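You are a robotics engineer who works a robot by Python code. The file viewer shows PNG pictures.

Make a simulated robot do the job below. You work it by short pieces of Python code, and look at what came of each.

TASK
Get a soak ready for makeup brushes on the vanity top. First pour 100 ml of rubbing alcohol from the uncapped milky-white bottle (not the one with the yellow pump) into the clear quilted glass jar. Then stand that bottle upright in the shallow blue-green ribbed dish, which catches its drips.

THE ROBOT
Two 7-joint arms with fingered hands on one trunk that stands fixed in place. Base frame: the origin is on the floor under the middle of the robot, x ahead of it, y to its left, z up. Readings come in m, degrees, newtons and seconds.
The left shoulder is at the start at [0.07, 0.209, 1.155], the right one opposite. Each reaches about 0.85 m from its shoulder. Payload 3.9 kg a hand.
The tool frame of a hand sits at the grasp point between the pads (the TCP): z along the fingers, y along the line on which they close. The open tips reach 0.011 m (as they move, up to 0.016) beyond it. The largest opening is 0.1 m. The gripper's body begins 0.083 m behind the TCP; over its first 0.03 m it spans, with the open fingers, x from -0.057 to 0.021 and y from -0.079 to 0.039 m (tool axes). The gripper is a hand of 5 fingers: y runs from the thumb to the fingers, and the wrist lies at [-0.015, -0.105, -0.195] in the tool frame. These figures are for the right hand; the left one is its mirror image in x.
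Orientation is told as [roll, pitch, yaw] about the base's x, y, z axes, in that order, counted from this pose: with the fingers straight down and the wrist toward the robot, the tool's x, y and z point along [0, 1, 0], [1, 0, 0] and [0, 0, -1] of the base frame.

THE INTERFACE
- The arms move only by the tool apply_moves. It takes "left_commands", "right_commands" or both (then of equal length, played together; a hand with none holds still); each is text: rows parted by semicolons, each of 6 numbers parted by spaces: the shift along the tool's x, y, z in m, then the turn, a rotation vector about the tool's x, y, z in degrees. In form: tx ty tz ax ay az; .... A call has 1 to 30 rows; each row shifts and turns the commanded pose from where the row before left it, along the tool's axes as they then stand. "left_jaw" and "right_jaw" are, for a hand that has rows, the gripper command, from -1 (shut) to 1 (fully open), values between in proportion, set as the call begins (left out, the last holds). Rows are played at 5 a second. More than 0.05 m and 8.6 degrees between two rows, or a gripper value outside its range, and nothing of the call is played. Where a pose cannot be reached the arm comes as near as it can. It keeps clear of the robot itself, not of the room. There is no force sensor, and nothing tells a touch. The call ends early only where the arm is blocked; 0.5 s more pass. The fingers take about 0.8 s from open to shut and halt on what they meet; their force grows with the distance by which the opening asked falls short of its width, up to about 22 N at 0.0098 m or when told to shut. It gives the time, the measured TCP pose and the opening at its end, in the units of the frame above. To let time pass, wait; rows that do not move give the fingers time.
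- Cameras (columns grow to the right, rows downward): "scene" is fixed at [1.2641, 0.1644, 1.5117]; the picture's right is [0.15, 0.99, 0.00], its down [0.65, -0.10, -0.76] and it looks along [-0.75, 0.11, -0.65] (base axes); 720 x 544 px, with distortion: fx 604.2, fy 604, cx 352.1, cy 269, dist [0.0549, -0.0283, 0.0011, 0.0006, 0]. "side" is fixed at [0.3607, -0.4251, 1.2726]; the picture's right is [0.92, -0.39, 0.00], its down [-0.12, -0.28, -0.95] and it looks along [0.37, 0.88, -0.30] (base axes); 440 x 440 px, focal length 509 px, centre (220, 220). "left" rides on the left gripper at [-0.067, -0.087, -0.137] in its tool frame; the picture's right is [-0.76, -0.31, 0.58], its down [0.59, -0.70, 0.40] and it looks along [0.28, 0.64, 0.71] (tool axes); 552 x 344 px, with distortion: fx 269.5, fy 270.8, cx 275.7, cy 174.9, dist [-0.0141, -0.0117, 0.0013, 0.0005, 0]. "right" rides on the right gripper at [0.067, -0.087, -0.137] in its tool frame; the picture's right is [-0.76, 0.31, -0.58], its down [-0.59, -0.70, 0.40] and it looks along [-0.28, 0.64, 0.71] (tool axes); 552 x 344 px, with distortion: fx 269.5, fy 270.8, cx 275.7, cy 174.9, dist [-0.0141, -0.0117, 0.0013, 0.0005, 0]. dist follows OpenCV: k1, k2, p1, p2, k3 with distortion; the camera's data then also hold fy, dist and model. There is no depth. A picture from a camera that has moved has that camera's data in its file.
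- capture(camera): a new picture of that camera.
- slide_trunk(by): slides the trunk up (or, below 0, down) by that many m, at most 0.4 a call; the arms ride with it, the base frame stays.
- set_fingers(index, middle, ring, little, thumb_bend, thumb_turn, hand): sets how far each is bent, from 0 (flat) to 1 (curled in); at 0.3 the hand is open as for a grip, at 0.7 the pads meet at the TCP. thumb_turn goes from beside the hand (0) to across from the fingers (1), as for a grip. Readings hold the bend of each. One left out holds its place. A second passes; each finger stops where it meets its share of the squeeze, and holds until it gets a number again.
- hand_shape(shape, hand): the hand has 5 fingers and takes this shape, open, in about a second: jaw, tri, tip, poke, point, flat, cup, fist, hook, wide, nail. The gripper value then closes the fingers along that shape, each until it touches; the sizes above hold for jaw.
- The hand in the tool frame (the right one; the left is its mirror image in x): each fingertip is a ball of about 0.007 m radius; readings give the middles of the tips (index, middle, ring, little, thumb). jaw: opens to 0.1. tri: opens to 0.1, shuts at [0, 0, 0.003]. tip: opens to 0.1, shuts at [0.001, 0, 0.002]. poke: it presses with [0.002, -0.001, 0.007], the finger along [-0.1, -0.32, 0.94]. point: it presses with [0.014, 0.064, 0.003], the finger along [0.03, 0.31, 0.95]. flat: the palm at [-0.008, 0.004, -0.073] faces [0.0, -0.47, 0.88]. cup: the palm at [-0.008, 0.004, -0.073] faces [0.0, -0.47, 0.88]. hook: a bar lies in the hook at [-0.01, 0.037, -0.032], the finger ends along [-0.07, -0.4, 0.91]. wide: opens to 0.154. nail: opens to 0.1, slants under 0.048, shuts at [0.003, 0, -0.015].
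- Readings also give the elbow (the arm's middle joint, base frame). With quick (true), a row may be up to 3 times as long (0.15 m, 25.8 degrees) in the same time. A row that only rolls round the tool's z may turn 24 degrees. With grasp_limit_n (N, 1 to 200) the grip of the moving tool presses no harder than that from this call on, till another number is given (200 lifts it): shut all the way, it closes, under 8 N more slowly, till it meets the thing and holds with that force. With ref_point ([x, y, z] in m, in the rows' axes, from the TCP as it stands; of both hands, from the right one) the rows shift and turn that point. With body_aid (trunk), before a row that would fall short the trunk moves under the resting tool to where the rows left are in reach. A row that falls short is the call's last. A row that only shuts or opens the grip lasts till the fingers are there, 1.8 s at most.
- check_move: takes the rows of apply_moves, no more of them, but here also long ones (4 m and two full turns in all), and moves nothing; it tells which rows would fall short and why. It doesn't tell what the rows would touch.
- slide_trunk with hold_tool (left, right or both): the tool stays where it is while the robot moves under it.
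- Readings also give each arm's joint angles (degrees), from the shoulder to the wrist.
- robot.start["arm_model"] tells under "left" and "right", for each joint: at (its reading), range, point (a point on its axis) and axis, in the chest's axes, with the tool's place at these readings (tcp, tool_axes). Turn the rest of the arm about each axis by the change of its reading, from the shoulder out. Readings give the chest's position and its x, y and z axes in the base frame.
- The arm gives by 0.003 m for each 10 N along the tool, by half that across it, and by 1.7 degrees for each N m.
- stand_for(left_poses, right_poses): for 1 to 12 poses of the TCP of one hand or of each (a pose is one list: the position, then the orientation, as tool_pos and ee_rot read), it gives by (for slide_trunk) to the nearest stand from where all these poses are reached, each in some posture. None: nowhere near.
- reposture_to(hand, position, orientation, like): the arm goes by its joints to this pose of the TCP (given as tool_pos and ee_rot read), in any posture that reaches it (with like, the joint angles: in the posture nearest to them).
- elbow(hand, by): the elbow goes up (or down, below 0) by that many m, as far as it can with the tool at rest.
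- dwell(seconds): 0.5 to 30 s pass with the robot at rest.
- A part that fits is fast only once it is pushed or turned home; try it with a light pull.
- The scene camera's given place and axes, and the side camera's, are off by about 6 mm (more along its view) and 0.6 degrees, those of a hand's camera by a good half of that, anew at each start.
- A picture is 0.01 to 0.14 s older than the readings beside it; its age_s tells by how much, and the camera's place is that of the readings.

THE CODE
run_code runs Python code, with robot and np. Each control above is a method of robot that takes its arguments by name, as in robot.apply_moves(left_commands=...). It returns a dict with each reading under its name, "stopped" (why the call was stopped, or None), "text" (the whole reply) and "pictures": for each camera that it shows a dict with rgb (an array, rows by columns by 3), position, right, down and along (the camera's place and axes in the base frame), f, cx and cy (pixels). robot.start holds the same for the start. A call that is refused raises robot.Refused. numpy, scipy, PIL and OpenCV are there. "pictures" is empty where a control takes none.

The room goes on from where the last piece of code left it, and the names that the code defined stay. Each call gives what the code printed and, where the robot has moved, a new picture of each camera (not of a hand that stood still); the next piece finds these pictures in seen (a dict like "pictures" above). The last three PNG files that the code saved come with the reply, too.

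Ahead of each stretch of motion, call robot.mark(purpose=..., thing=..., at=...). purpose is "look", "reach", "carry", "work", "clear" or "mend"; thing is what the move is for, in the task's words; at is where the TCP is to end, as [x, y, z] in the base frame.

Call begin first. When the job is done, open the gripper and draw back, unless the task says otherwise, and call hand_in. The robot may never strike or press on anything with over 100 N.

Request:
begin()

```text
The code runs in /workdir/runs/start0.
time: 0.0
left_tool_pos: [0.4218, 0.4248, 1.154]
left_ee_rot: [-0.1, -0.1, 23.0]
left_grip_width: 0.0997
left_shape: jaw
left_bend: [0.3, 0.3, 0.3, 0.3, 0.3, 0.98]
left_fingertips: [[-0.0058, 0.0548, -0.0003], [0.011, 0.0568, 0.0034], [0.0273, 0.0579, 0.0002], [0.0437, 0.0538, -0.0219], [-0.0003, -0.0573, 0.0029]]
left_joint angles: [69.6, 103.5, 142.3, 119.9, 52.2, 106.3, -172.5]
left_elbow: [0.0308, 0.4946, 1.1914]
right_tool_pos: [0.5854, 0.0003, 1.2194]
right_ee_rot: [0.1, 0.1, 22.9]
right_grip_width: 0.0999
right_shape: jaw
right_bend: [0.3, 0.3, 0.3, 0.3, 0.3, 0.98]
right_fingertips: [[0.007, 0.0549, 0.001], [-0.0113, 0.0566, 0.0047], [-0.0279, 0.0568, 0.0002], [-0.0427, 0.0523, -0.0208], [0.0002, -0.0578, 0.0026]]
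right_joint angles: [149.5, 15.6, 48.6, 79.0, -28.0, -64.6, 39.9]
right_elbow: [0.2311, -0.2632, 1.3891]
trunk travel left (down, up): [-0.797, 0.043]
chest position: [0.0002, -0.0003, 1.1554]
chest axes: [[1.0, 0.0, 0.0], [0.0, 1.0, 0.0], [0.0, 0.0, 1.0]]
at 0 s; pictures: scene, right, left, side
```

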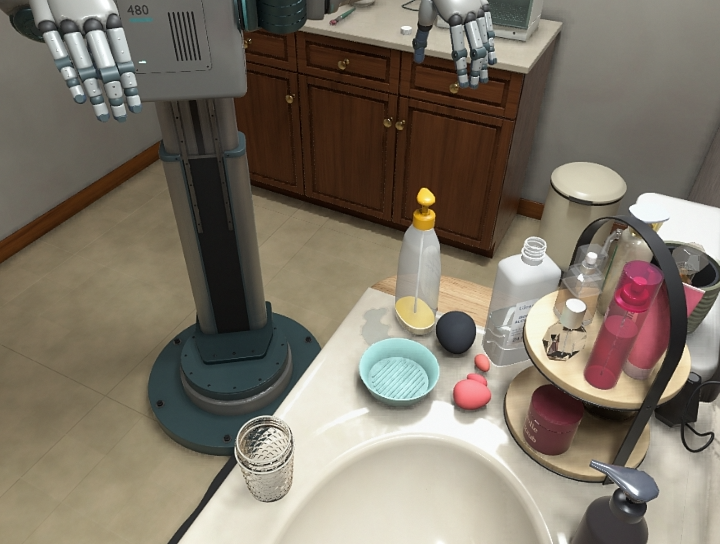

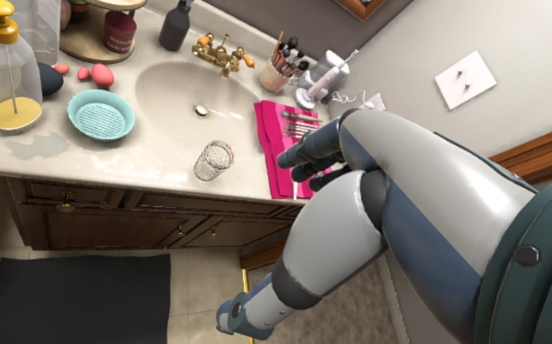

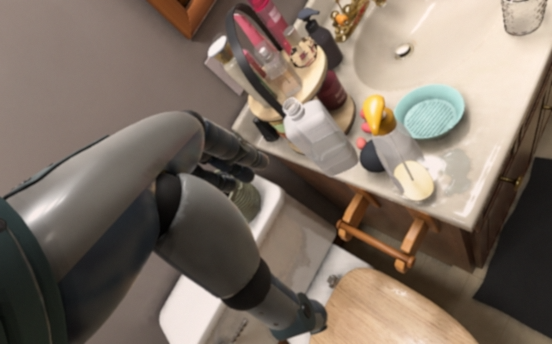

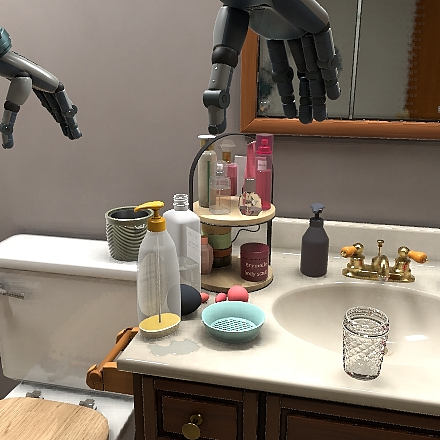

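```python
import numpy as np, cv2
from PIL import Image
S=robot.start
print(S.keys())
P=S['pictures']
for k,v in P.items():
    print(k,{a:(b if a!='rgb' else b.shape) for a,b in v.items()})
print(S['arm_model'])
def crop(p,box,s,name):
    im=Image.fromarray(p['rgb']).crop(box)
    im=im.resize((int(im.width*s),int(im.height*s)),Image.LANCZOS); im.save(name)
crop(P['scene'],(340,160,720,460),3.5,'a.png')
crop(P['side'],(90,120,440,400),3.6,'b.png')
crop(P['left'],(190,0,552,240),3.5,'c.png')
```

```text
dict_keys(['stopped', 'text', 'time', 'left_tool_pos', 'left_ee_rot', 'left_grip_width', 'left_shape', 'left_bend', 'left_fingertips', 'left_joint angles', 'left_elbow', 'right_tool_pos', 'right_ee_rot', 'right_grip_width', 'right_shape', 'right_bend', 'right_fingertips', 'right_joint angles', 'right_elbow', 'trunk travel left (down, up)', 'chest position', 'chest axes', 'pictures', 'arm_model'])
scene {'position': array([1.2641, 0.1644, 1.5117]), 'right': array([0.1515, 0.9885, 0.    ]), 'down': array([ 0.6467, -0.0991, -0.7563]), 'along': array([-0.7476,  0.1146, -0.6542]), 'f': 604.2, 'cx': 352.1, 'cy': 269.0, 'fy': 604.0, 'dist': array([ 0.0549, -0.0283,  0.0011,  0.0006,  0.    ]), 'model': 'radial', 'age_s': 0.133, 'rgb': (544, 720, 3)}
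right {'position': array([0.4802, 0.0275, 1.355 ]), 'right': array([ 0.5788, -0.5772,  0.5761]), 'down': array([-0.4166, -0.8166, -0.3995]), 'along': array([ 0.7011, -0.0088, -0.7131]), 'f': 269.5, 'cx': 275.7, 'cy': 174.9, 'fy': 270.8, 'dist': array([-0.0141, -0.0117,  0.0013,  0.0005,  0.    ]), 'model': 'radial', 'age_s': 0.113, 'rgb': (344, 552, 3)}
left {'position': array([0.3685, 0.3307, 1.2906]), 'right': array([ 0.0164, -0.8178, -0.5753]), 'down': array([-0.8772,  0.2643, -0.4009]), 'along': array([ 0.4799,  0.5113, -0.713 ]), 'f': 269.5, 'cx': 275.7, 'cy': 174.9, 'fy': 270.8, 'dist': array([-0.0141, -0.0117,  0.0013,  0.0005,  0.    ]), 'model': 'radial', 'age_s': 0.117, 'rgb': (344, 552, 3)}
side {'position': array([ 0.3607, -0.4251,  1.2726]), 'right': array([ 0.9196, -0.3928,  0.    ]), 'down': array([-0.1192, -0.2791, -0.9528]), 'along': array([ 0.3743,  0.8763, -0.3034]), 'f': 509.1, 'cx': 220.0, 'cy': 220.0, 'age_s': 0.129, 'rgb': (440, 440, 3)}
{'left': {'at': [69.65, 103.49, 142.29, 119.95, 52.17, 106.32, -172.46], 'range': [[-66.0, 170.0], [-23.0, 147.0], [-147.0, 147.0], [2.0, 144.0], [-164.0, 164.0], [-164.0, 164.0], [-172.0, 172.0]], 'point': [[0.07, 0.1395, 0.0], [0.07, 0.2087, 0.0], [0.0511, 0.2928, 0.007], [0.0317, 0.4931, 0.0393], [0.1279, 0.4813, 0.0949], [0.3182, 0.3984, 0.1918], [0.3488, 0.4113, 0.1479]], 'axis': [[0.0, -1.0, 0.0], [0.3478, 0.0, 0.9376], [0.2187, -0.9724, -0.0812], [0.5085, 0.1846, -0.841], [-0.8308, 0.3618, -0.4229], [-0.5309, 0.7079, 0.4659], [-0.5558, -0.235, 0.7974]], 'slides': [False, False, False, False, False, False, False], 'tcp': [0.4214, 0.4256, -0.003], 'tool_axes': [[-0.3917, 0.9201, -0.0018], [0.9201, 0.3917, 0.0021], [0.0026, -0.0009, -1.0]]}, 'right': {'at': [149.53, 15.62, 48.64, 79.01, -27.97, -64.59, 39.9], 'range':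 [[-66.0, 170.0], [-23.0, 147.0], [-147.0, 147.0], [2.0, 144.0], [-164.0, 164.0], [-164.0, 164.0], [-172.0, 172.0]], 'point': [[0.07, -0.1395, 0.0], [0.07, -0.2088, 0.0], [0.1122, -0.232, 0.0717], [0.2306, -0.2649, 0.2344], [0.3222, -0.2058, 0.2595], [0.4947, -0.0551, 0.2596], [0.5252, -0.0421, 0.2156]], 'axis': [[0.0, -1.0, 0.0], [0.8619, 0.0, -0.5071], [0.4884, -0.2692, 0.83], [-0.5567, 0.6364, 0.534], [0.7528, 0.6583, 0.0002], [0.9449, -0.3208, -0.0649], [0.5543, 0.2352, -0.7984]], 'slides': [False, False, False, False, False, False, False], 'tcp': [0.5857, -0.0001, 0.0646], 'tool_axes': [[-0.3905, 0.9206, 0.0], [0.9206, 0.3905, 0.0004], [0.0004, 0.0002, -1.0]]}}
at 0 s; pictures: a.png, b.png, c.png
```

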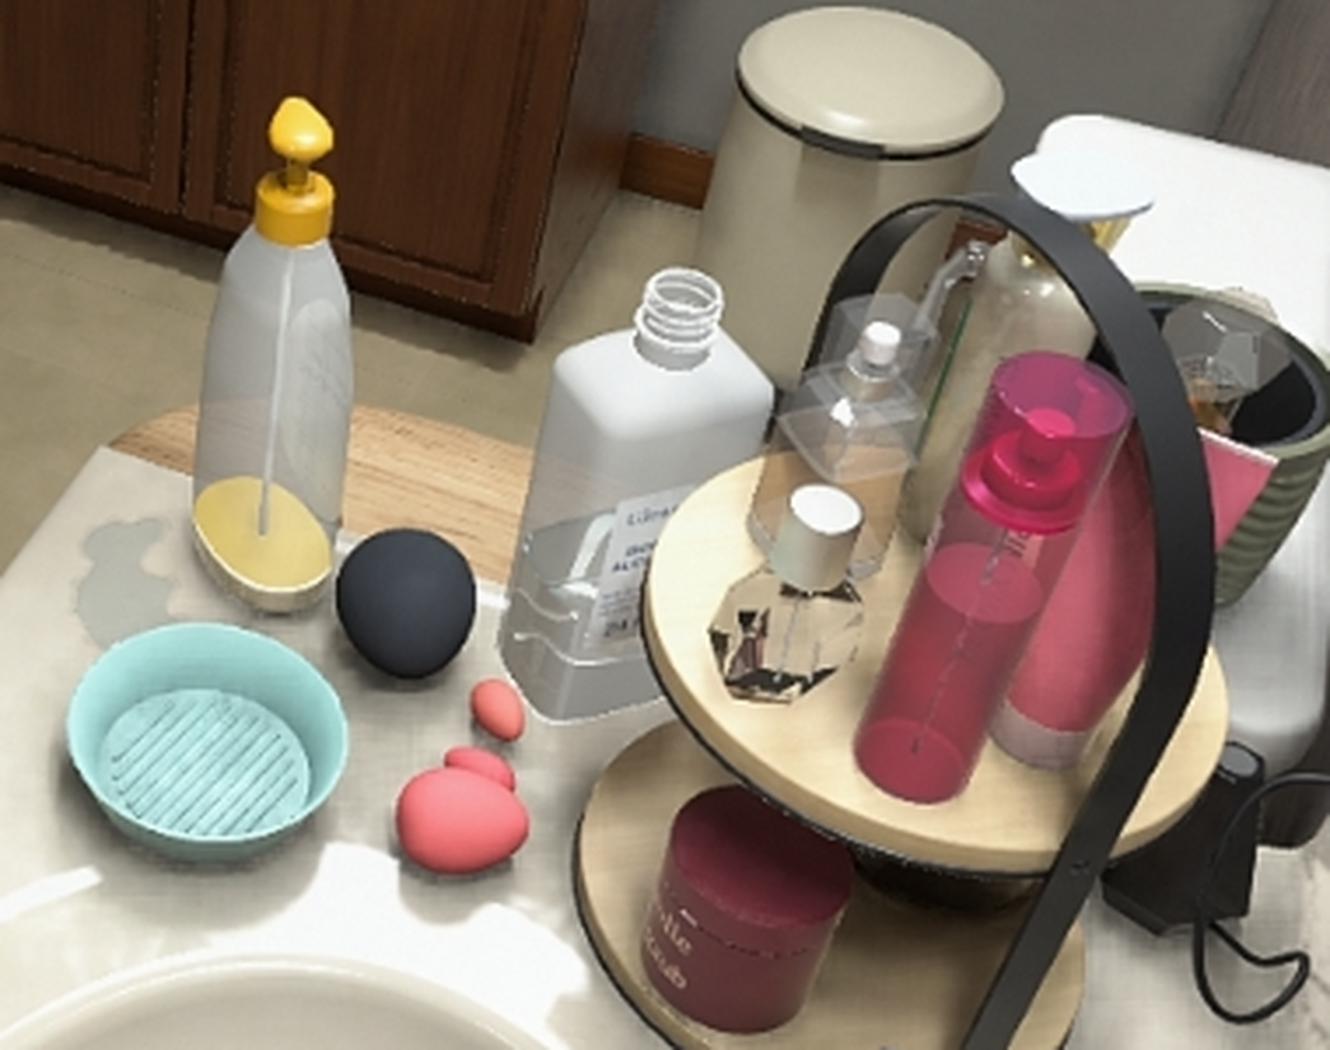

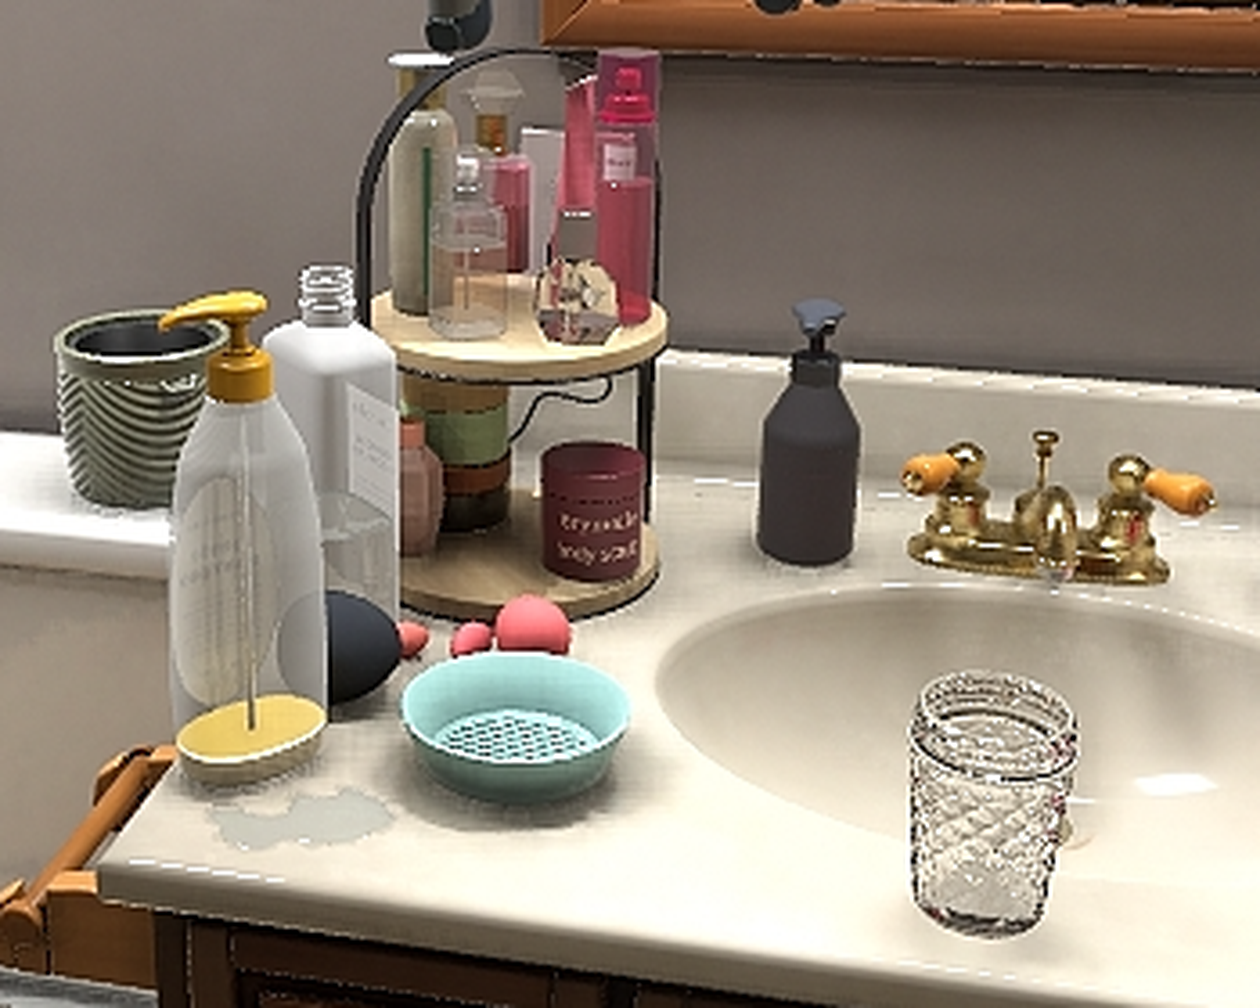

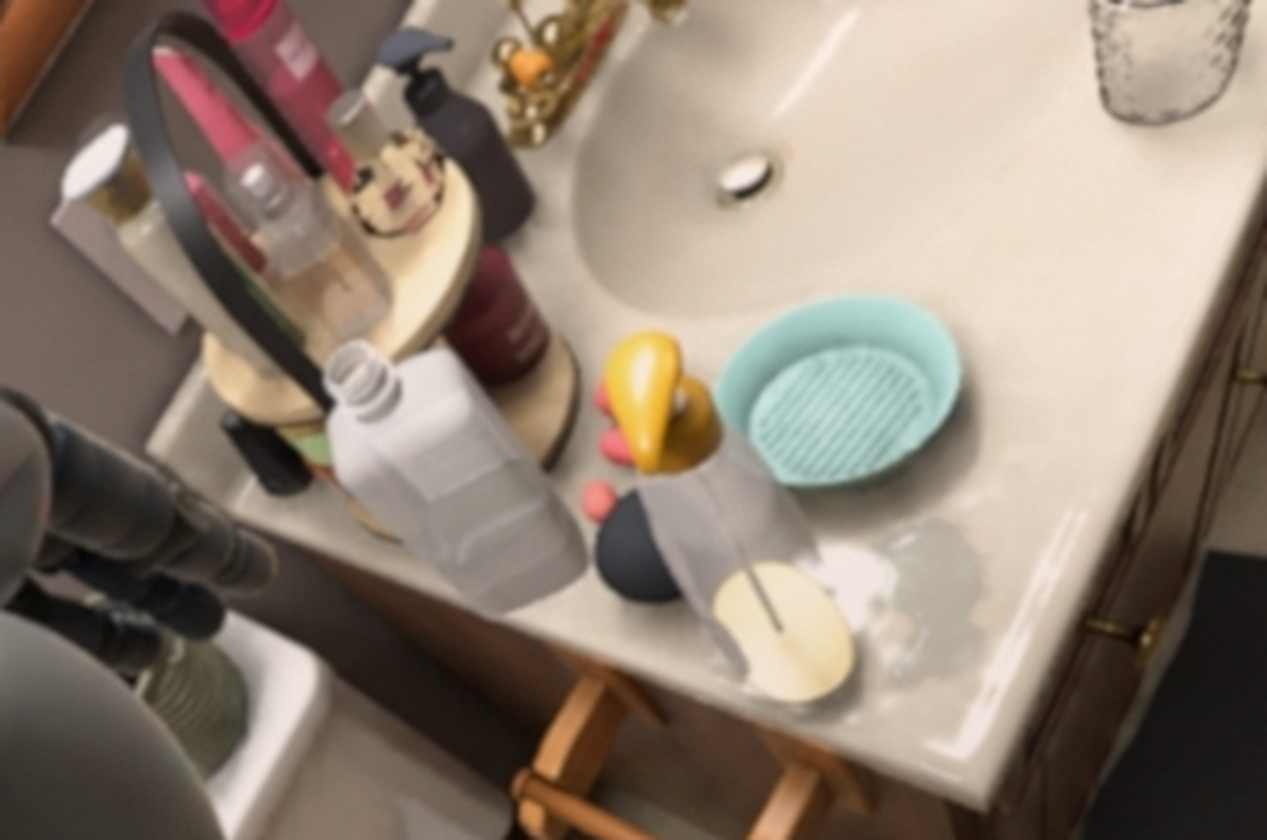

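```python
from PIL import ImageDraw
from scipy.spatial.transform import Rotation as Rot
from scipy.optimize import least_squares
def Kd(p):
    K=np.array([[p['f'],0,p['cx']],[0,p.get('fy',p['f']),p['cy']],[0,0,1.]])
    return K,np.array(p.get('dist',np.zeros(5)),float)
def Rc(p): return np.array([p['right'],p['down'],p['along']],float)
def proj(p,X):
    X=np.atleast_2d(np.array(X,float)); K,d=Kd(p)
    Y=(X-p['position'])@Rc(p).T
    x=Y[:,0]/Y[:,2];y=Y[:,1]/Y[:,2];r2=x*x+y*y
    k=1+d[0]*r2+d[1]*r2*r2
    xd=x*k+2*d[2]*x*y+d[3]*(r2+2*x*x); yd=y*k+d[2]*(r2+2*y*y)+2*d[3]*x*y
    return np.c_[K[0,0]*xd+K[0,2],K[1,1]*yd+K[1,2]]
def ray(p,uv):
    K,d=Kd(p)
    n=cv2.undistortPoints(np.array([[uv]],float),K,d)[0,0]
    v=Rc(p).T@np.array([n[0],n[1],1.]); return np.array(p['position'],float),v/np.linalg.norm(v)
def onz(p,uv,z):
    o,v=ray(p,uv); return o+v*(z-o[2])/v[2]
def tri(obs):
    A=np.zeros((3,3));b=np.zeros(3)
    for p,uv in obs:
        o,v=ray(p,uv);M=np.eye(3)-np.outer(v,v);A+=M;b+=M@o
    X=np.linalg.solve(A,b)
    return X,[np.round(proj(p,X)[0]-uv,1) for p,uv in obs]
def zoom(p,box,s,name=None,lines=None,step=10,gain=None):
    a=p['rgb']
    im=Image.fromarray(a).crop(box)
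    im=im.resize((int(im.width*s),int(im.height*s)),Image.BICUBIC)
    if gain:
        b=np.array(im).astype(float); b=(b-gain[0])/(gain[1]-gain[0])*255; im=Image.fromarray(np.clip(b,0,255).astype(np.uint8))
    d=ImageDraw.Draw(im)
    if step:
        for u in range((box[0]//step+1)*step,box[2],step):
            x=(u+0.5-box[0])*s; d.line([x,0,x,8],fill=(255,255,0)); d.text((x+2,8),str(u),fill=(255,255,0))
        for v in range((box[1]//step+1)*step,box[3],step):
            y=(v+0.5-box[1])*s; d.line([0,y,8,y],fill=(255,255,0)); d.text((9,y-5),str(v),fill=(255,255,0))
    if lines:
        for L,c in lines:
            uv=proj(p,L); q=[((u+0.5-box[0])*s,(v+0.5-box[1])*s) for u,v in uv]
            if len(q)==1: d.ellipse([q[0][0]-3,q[0][1]-3,q[0][0]+3,q[0][1]+3],outline=c)
            else: d.line(q,fill=c,width=1)
    if name: im.save(name)
    return im
zoom(P['scene'],(470,225,580,380),8,'a.png')
zoom(P['side'],(130,185,230,330),8,'b.png')
zoom(P['left'],(270,85,380,190),10,'c.png')
f=lambda x,y,b,s:(b[0]+x/s-0.5,b[1]+y/s-0.5)
bs=(340,160);bd=(90,120);bl=(190,0)
print('mouth',tri([(P['scene'],f(683,293,bs,3.5)),(P['side'],f(327,272,bd,3.6)),(P['left'],f(352,366,bl,3.5))]))
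print('dish',tri([(P['scene'],f(208,731,bs,3.5)),(P['side'],f(516,707,bd,3.6)),(P['left'],f(838,390,bl,3.5)),(P['right'],(101,113))]))
print('corner',tri([(P['scene'],f(103,448,bs,3.5)),(P['side'],f(97,868,bd,3.6)),(P['left'],f(985,800,bl,3.5))]))
print('jar',tri([(P['scene'],(264,441)),(P['side'],f(994,712,bd,3.6)),(P['right'],(219,153))]))
print('pump',tri([(P['scene'],f(295,190,bs,3.5)),(P['side'],f(240,355,bd,3.6))]))
print('black',tri([(P['scene'],f(406,602,bs,3.5)),(P['side'],f(338,646,bd,3.6)),(P['left'],f(650,545,bl,3.5))]))
```

```text
mouth (array([0.67424802, 0.50189256, 1.01282847]), [array([ 1.5, -2.5]), array([1.4, 0.4]), array([1.1, 1.1])])
dish (array([0.70594154, 0.32133697, 0.8275757 ]), [array([ 1.6, -2.7]), array([0.6, 0.9]), array([0.3, 1.8]), array([ 2.9, -0.1])])
corner (array([0.49513243, 0.31481967, 0.79426335]), [array([ 1.5, -1.2]), array([2.8, 0.1]), array([1.9, 2.2])])
jar (array([0.84034033, 0.12851328, 0.88988642]), [array([ 4. , -3.3]), array([0.2, 2.5]), array([2.3, 0.3])])
pump (array([0.5856814 , 0.37224414, 1.01181383]), [array([ 0.7, -2. ]), array([1.1, 1.4])])
black (array([0.64943741, 0.4247659 , 0.82706342]), [array([ 2.8, -1.4]), array([ 1.4, -0.2]), array([2.3, 0.9])])
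at 0 s; pictures: a.png, b.png, c.png
```

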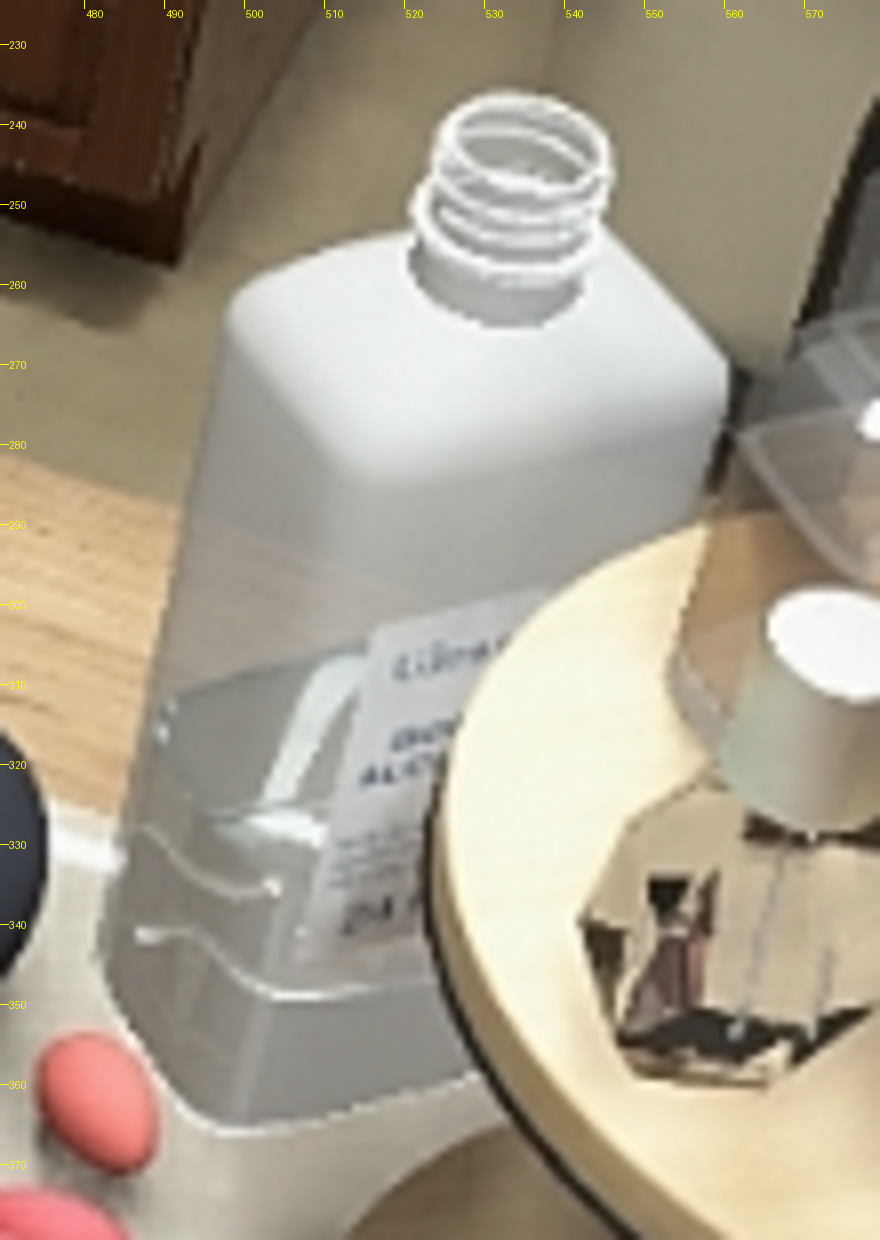

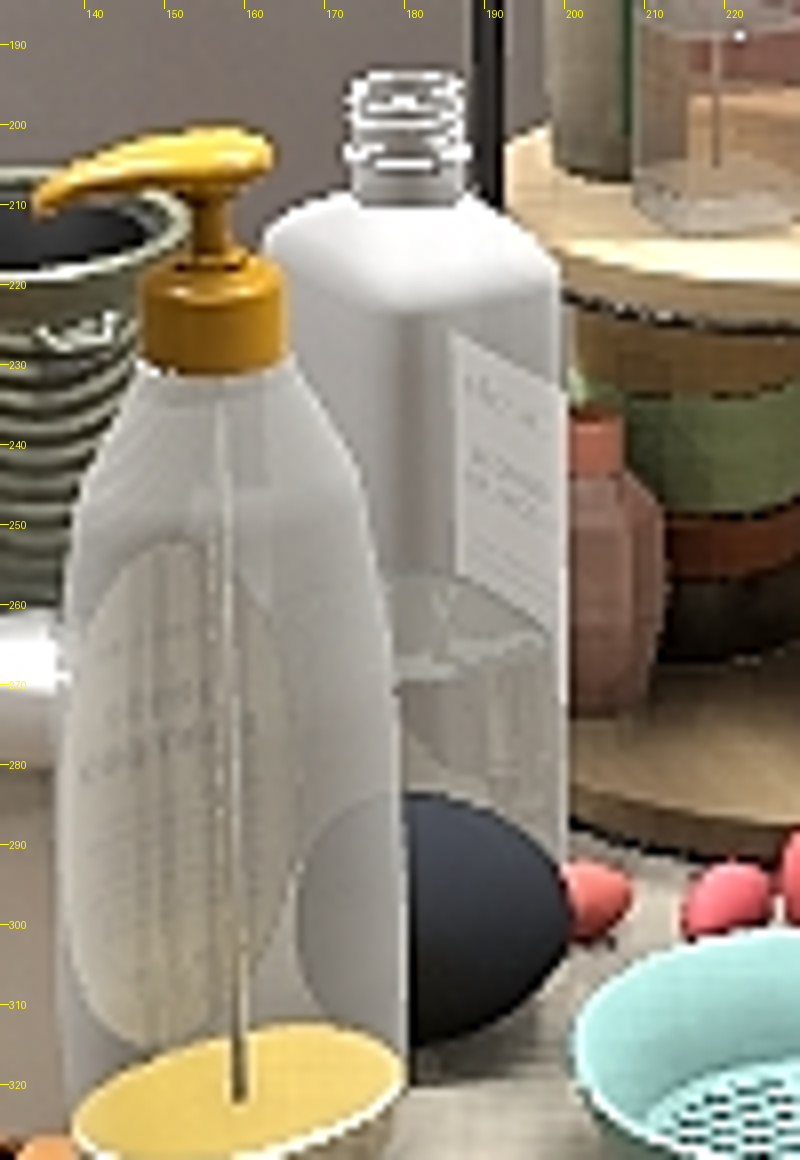

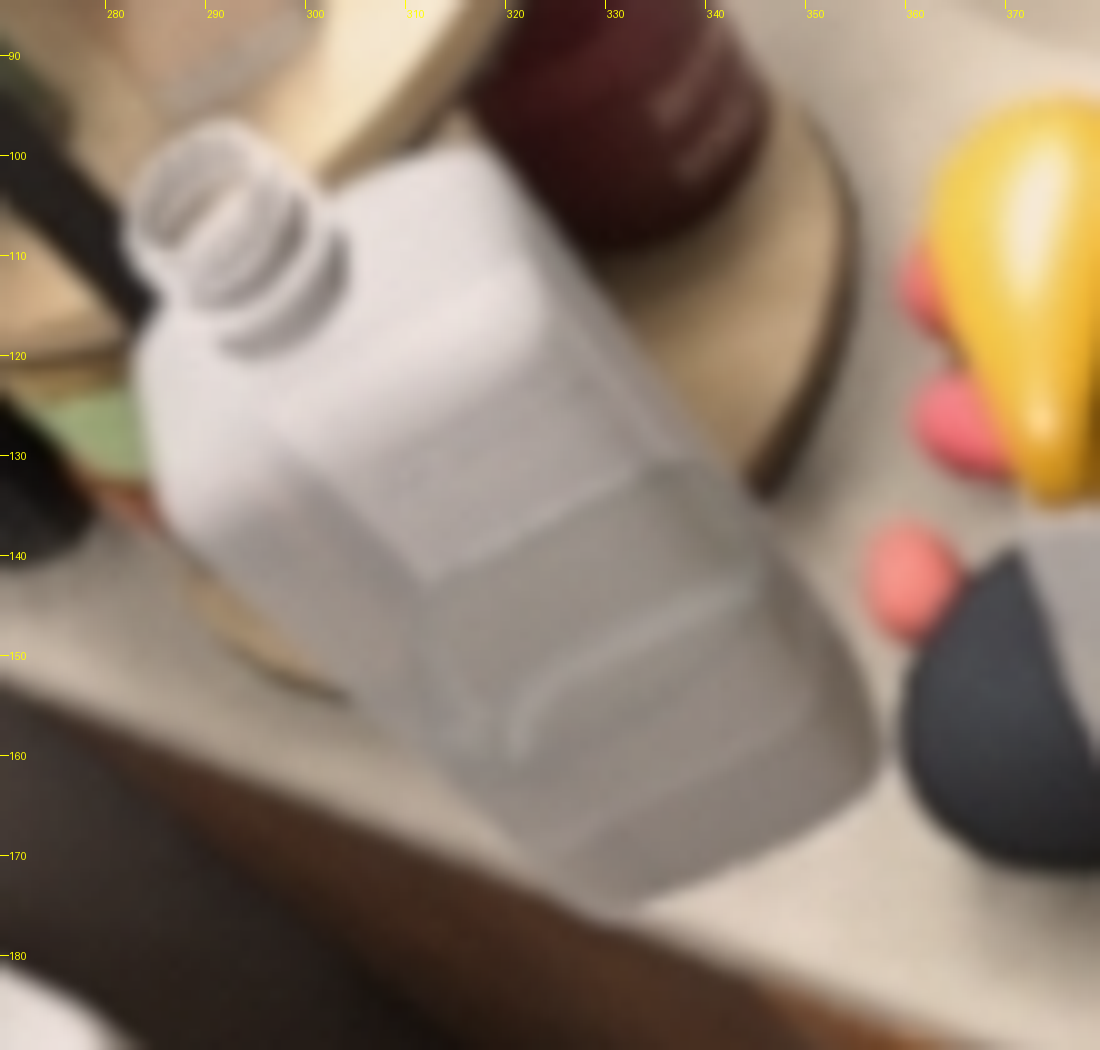

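```python
zoom(P['scene'],(220,400,310,510),10,'a.png')
zoom(P['side'],(325,290,410,390),10,'b.png')
zoom(P['right'],(0,0,270,200),5,'c.png')
```

```text
at 0 s; pictures: a.png, b.png, c.png
```

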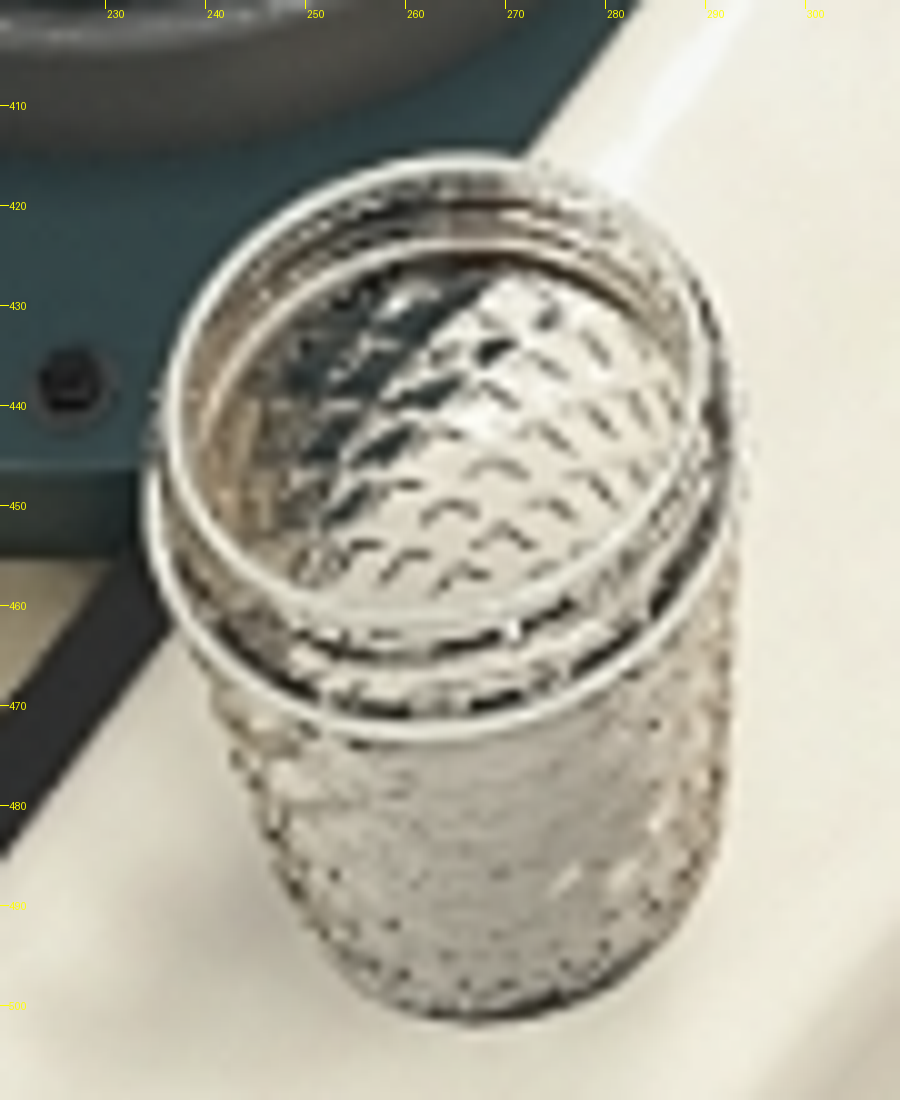

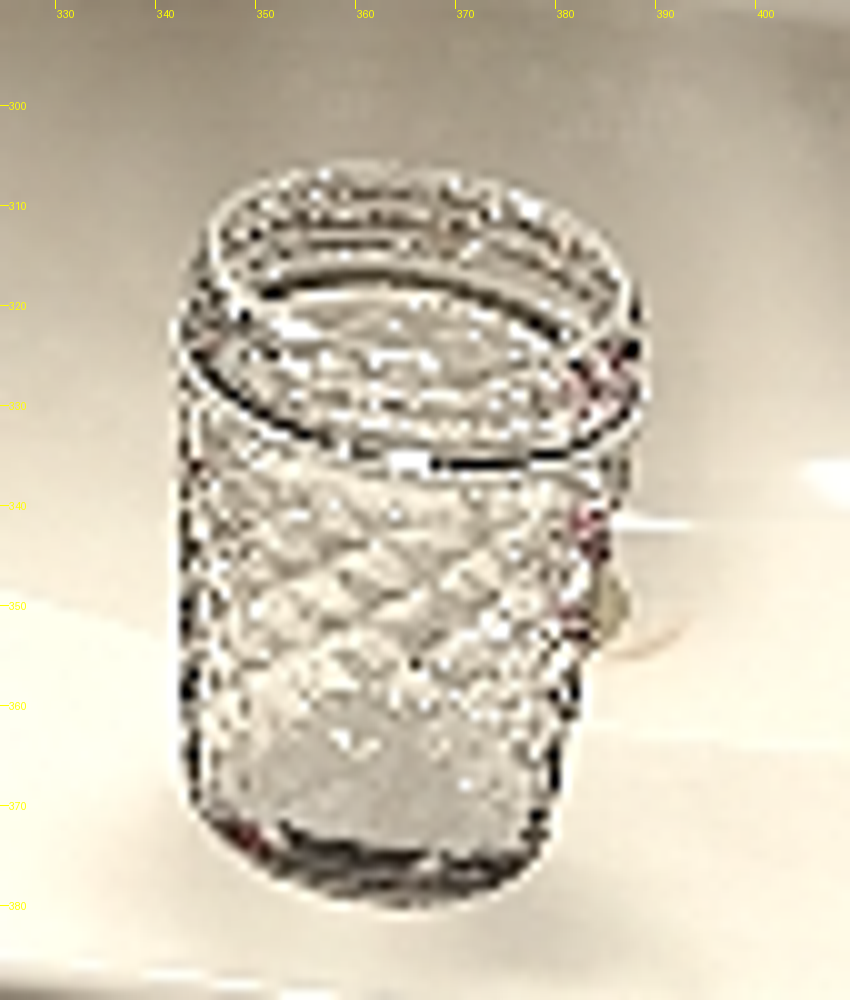

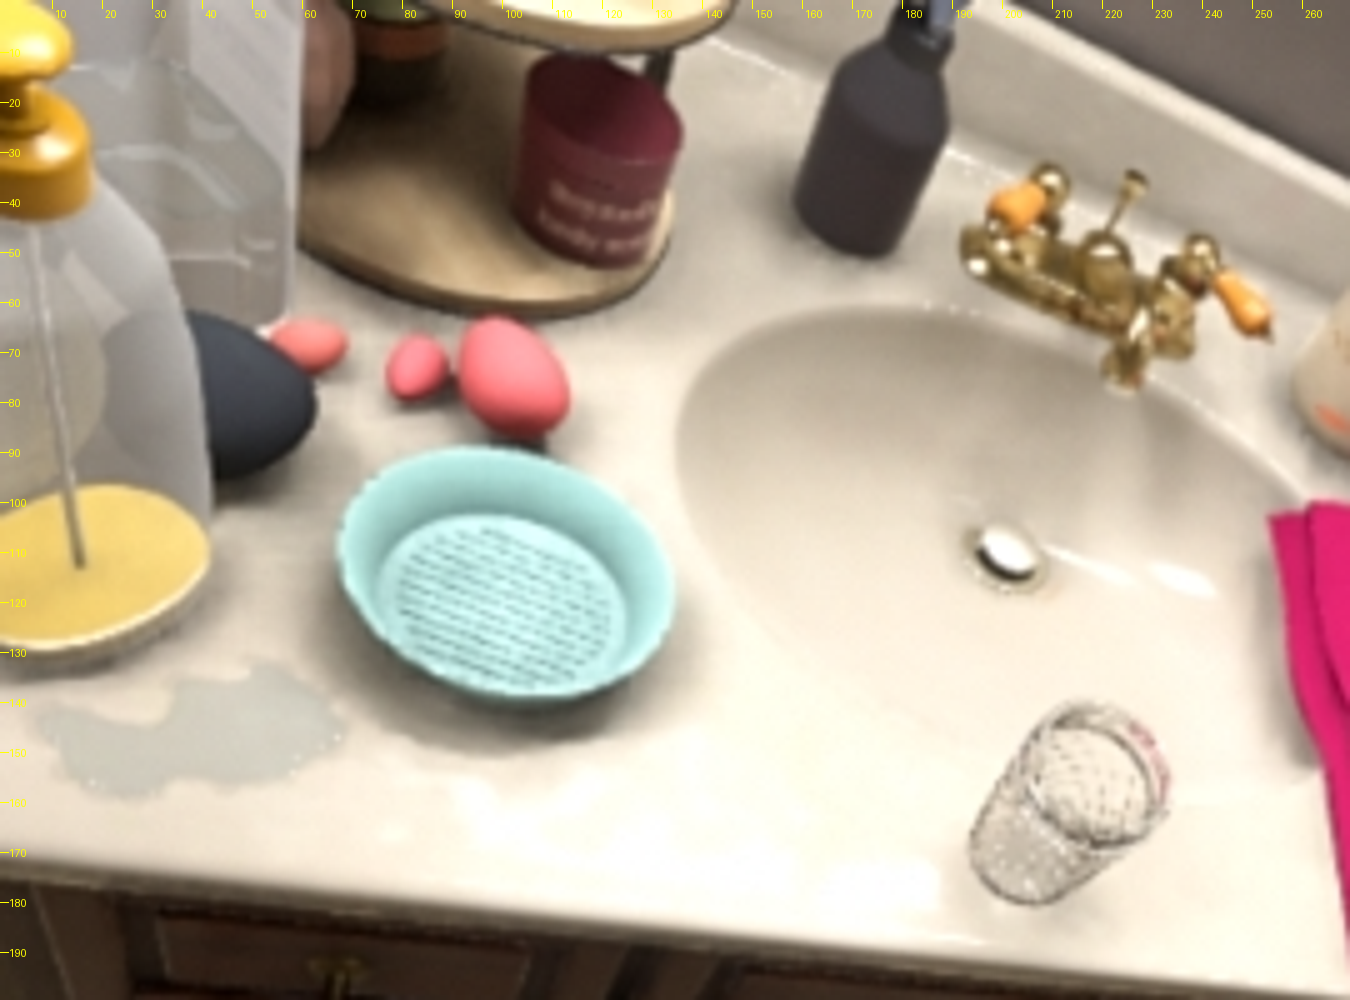

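```python
zoom(P['scene'],(350,290,510,420),8,'a.png')
zoom(P['side'],(160,270,290,370),9,'b.png')
zoom(P['left'],(340,0,552,240),5,'c.png')
```

```text
at 0 s; pictures: a.png, b.png, c.png
```

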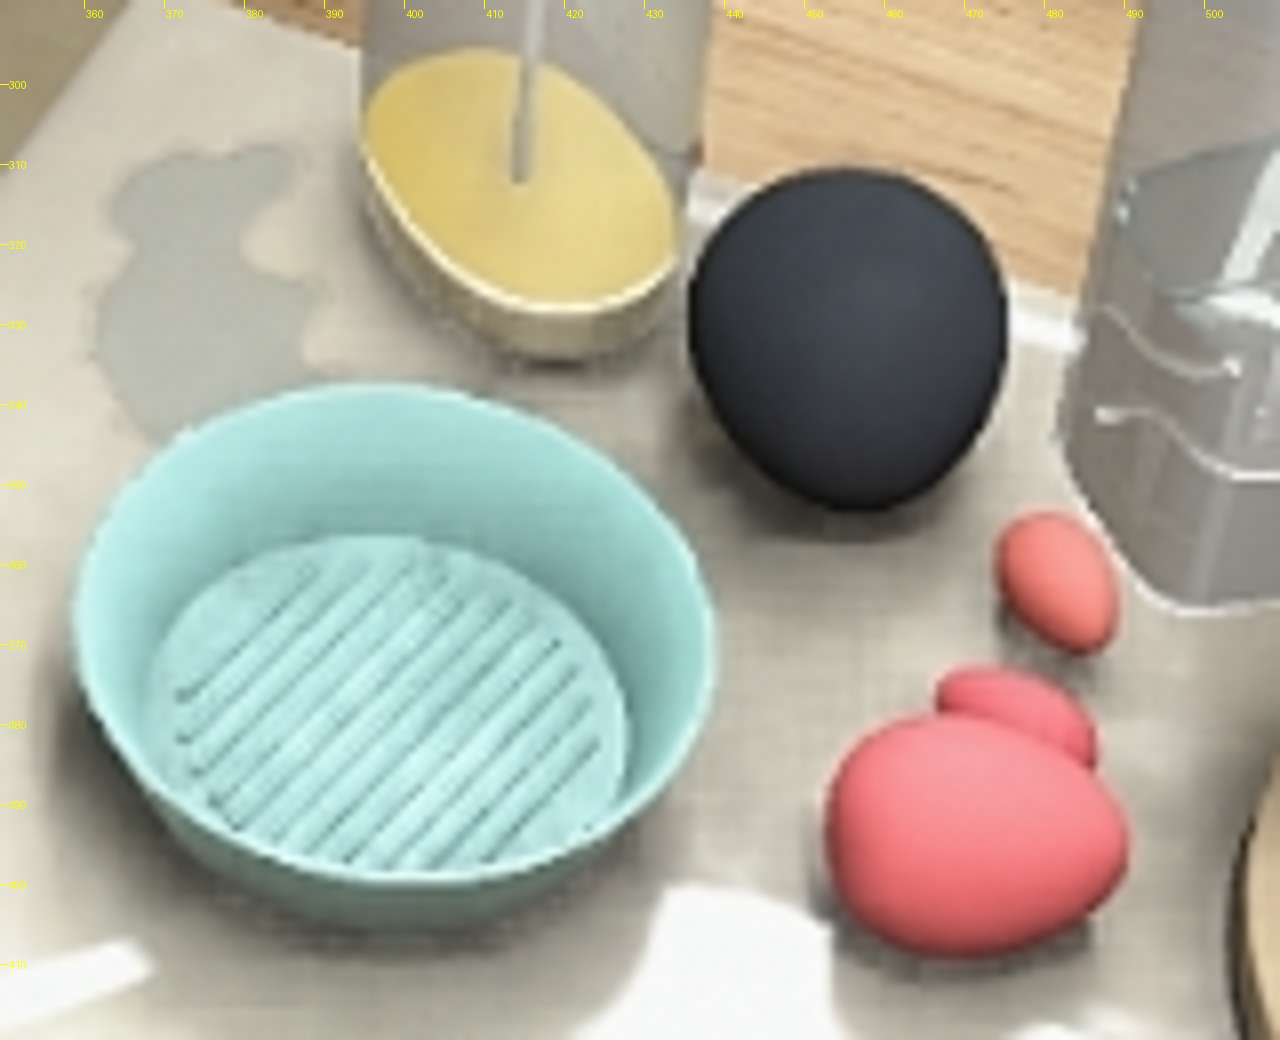

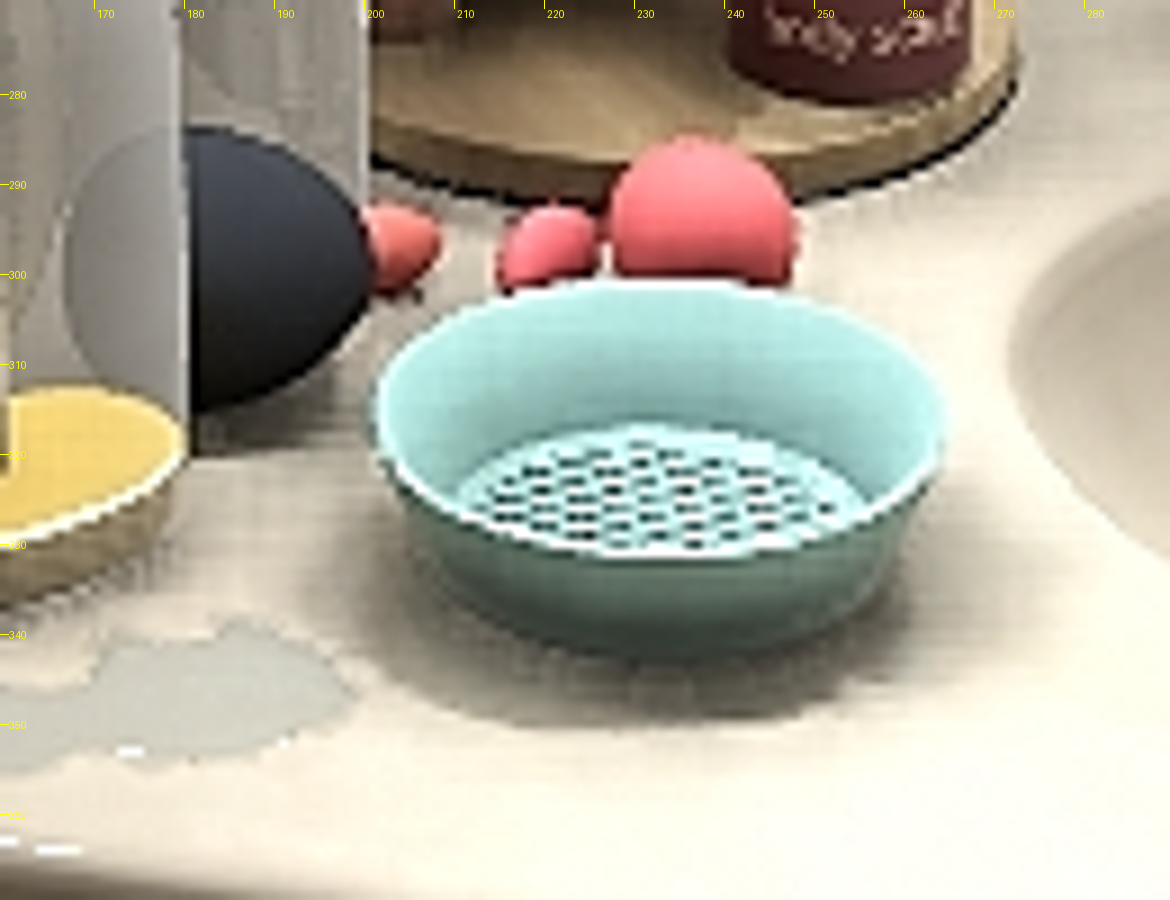

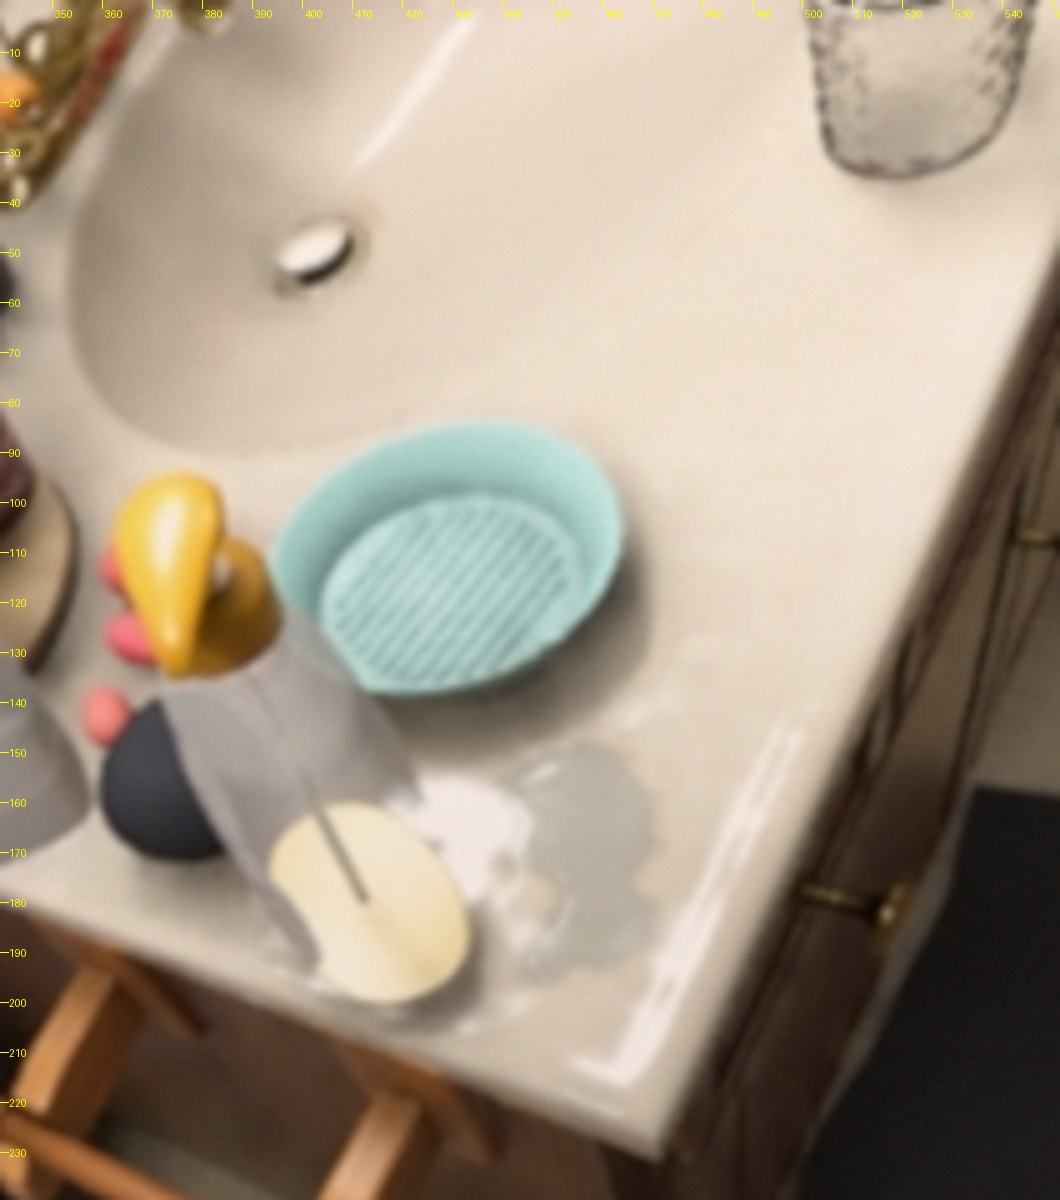

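```python
R0=np.array([[0,1,0],[1,0,0],[0,0,-1.]]).T
def Rtool(rpy): return Rot.from_euler('xyz',rpy,degrees=True).as_matrix()@R0
def rpy_of(R): return Rot.from_matrix(R@R0.T).as_euler('xyz',degrees=True)
def tips(r,h): return np.array(r[h+'_tool_pos'])+np.array(r[h+'_fingertips'])@Rtool(r[h+'_ee_rot']).T
TL=tips(S,'left');TR=tips(S,'right')
L=[([t],(255,0,0)) for t in np.r_[TL,TR]]
a=zoom(P['scene'],(40,40,160,130),7,lines=L); b=zoom(P['scene'],(400,10,510,100),7,lines=L)
im=Image.new('RGB',(a.width+b.width,a.height)); im.paste(a,(0,0)); im.paste(b,(a.width,0)); im.save('a.png')
a=zoom(P['side'],(0,70,100,160),7,lines=L); b=zoom(P['side'],(195,60,350,150),7,lines=L)
im=Image.new('RGB',(a.width+b.width,a.height)); im.paste(a,(0,0)); im.paste(b,(a.width,0)); im.save('b.png')
zoom(P['side'],(270,190,440,300),7,'c.png')
print(proj(P['scene'],np.r_[TL,TR]).round(1),proj(P['side'],np.r_[TL,TR]).round(1))
```

```text
[[461.3  78.9]
 [471.2  79.3]
 [480.9  74.8]
 [490.2  56. ]
 [417.   54.3]
 [135.6 106.9]
 [119.5 114.8]
 [102.2 114.7]
 [ 80.1  97.1]
 [101.2  72. ]] [[ 76.8 133.3]
 [ 72.7 134.4]
 [ 68.  131.5]
 [ 59.5 117.7]
 [  8.9 142.8]
 [291.7 114.1]
 [307.5 119.1]
 [322.2 115.8]
 [334.4  94.5]
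 [219.1 126.4]]
at 0 s; pictures: a.png, b.png, c.png
```

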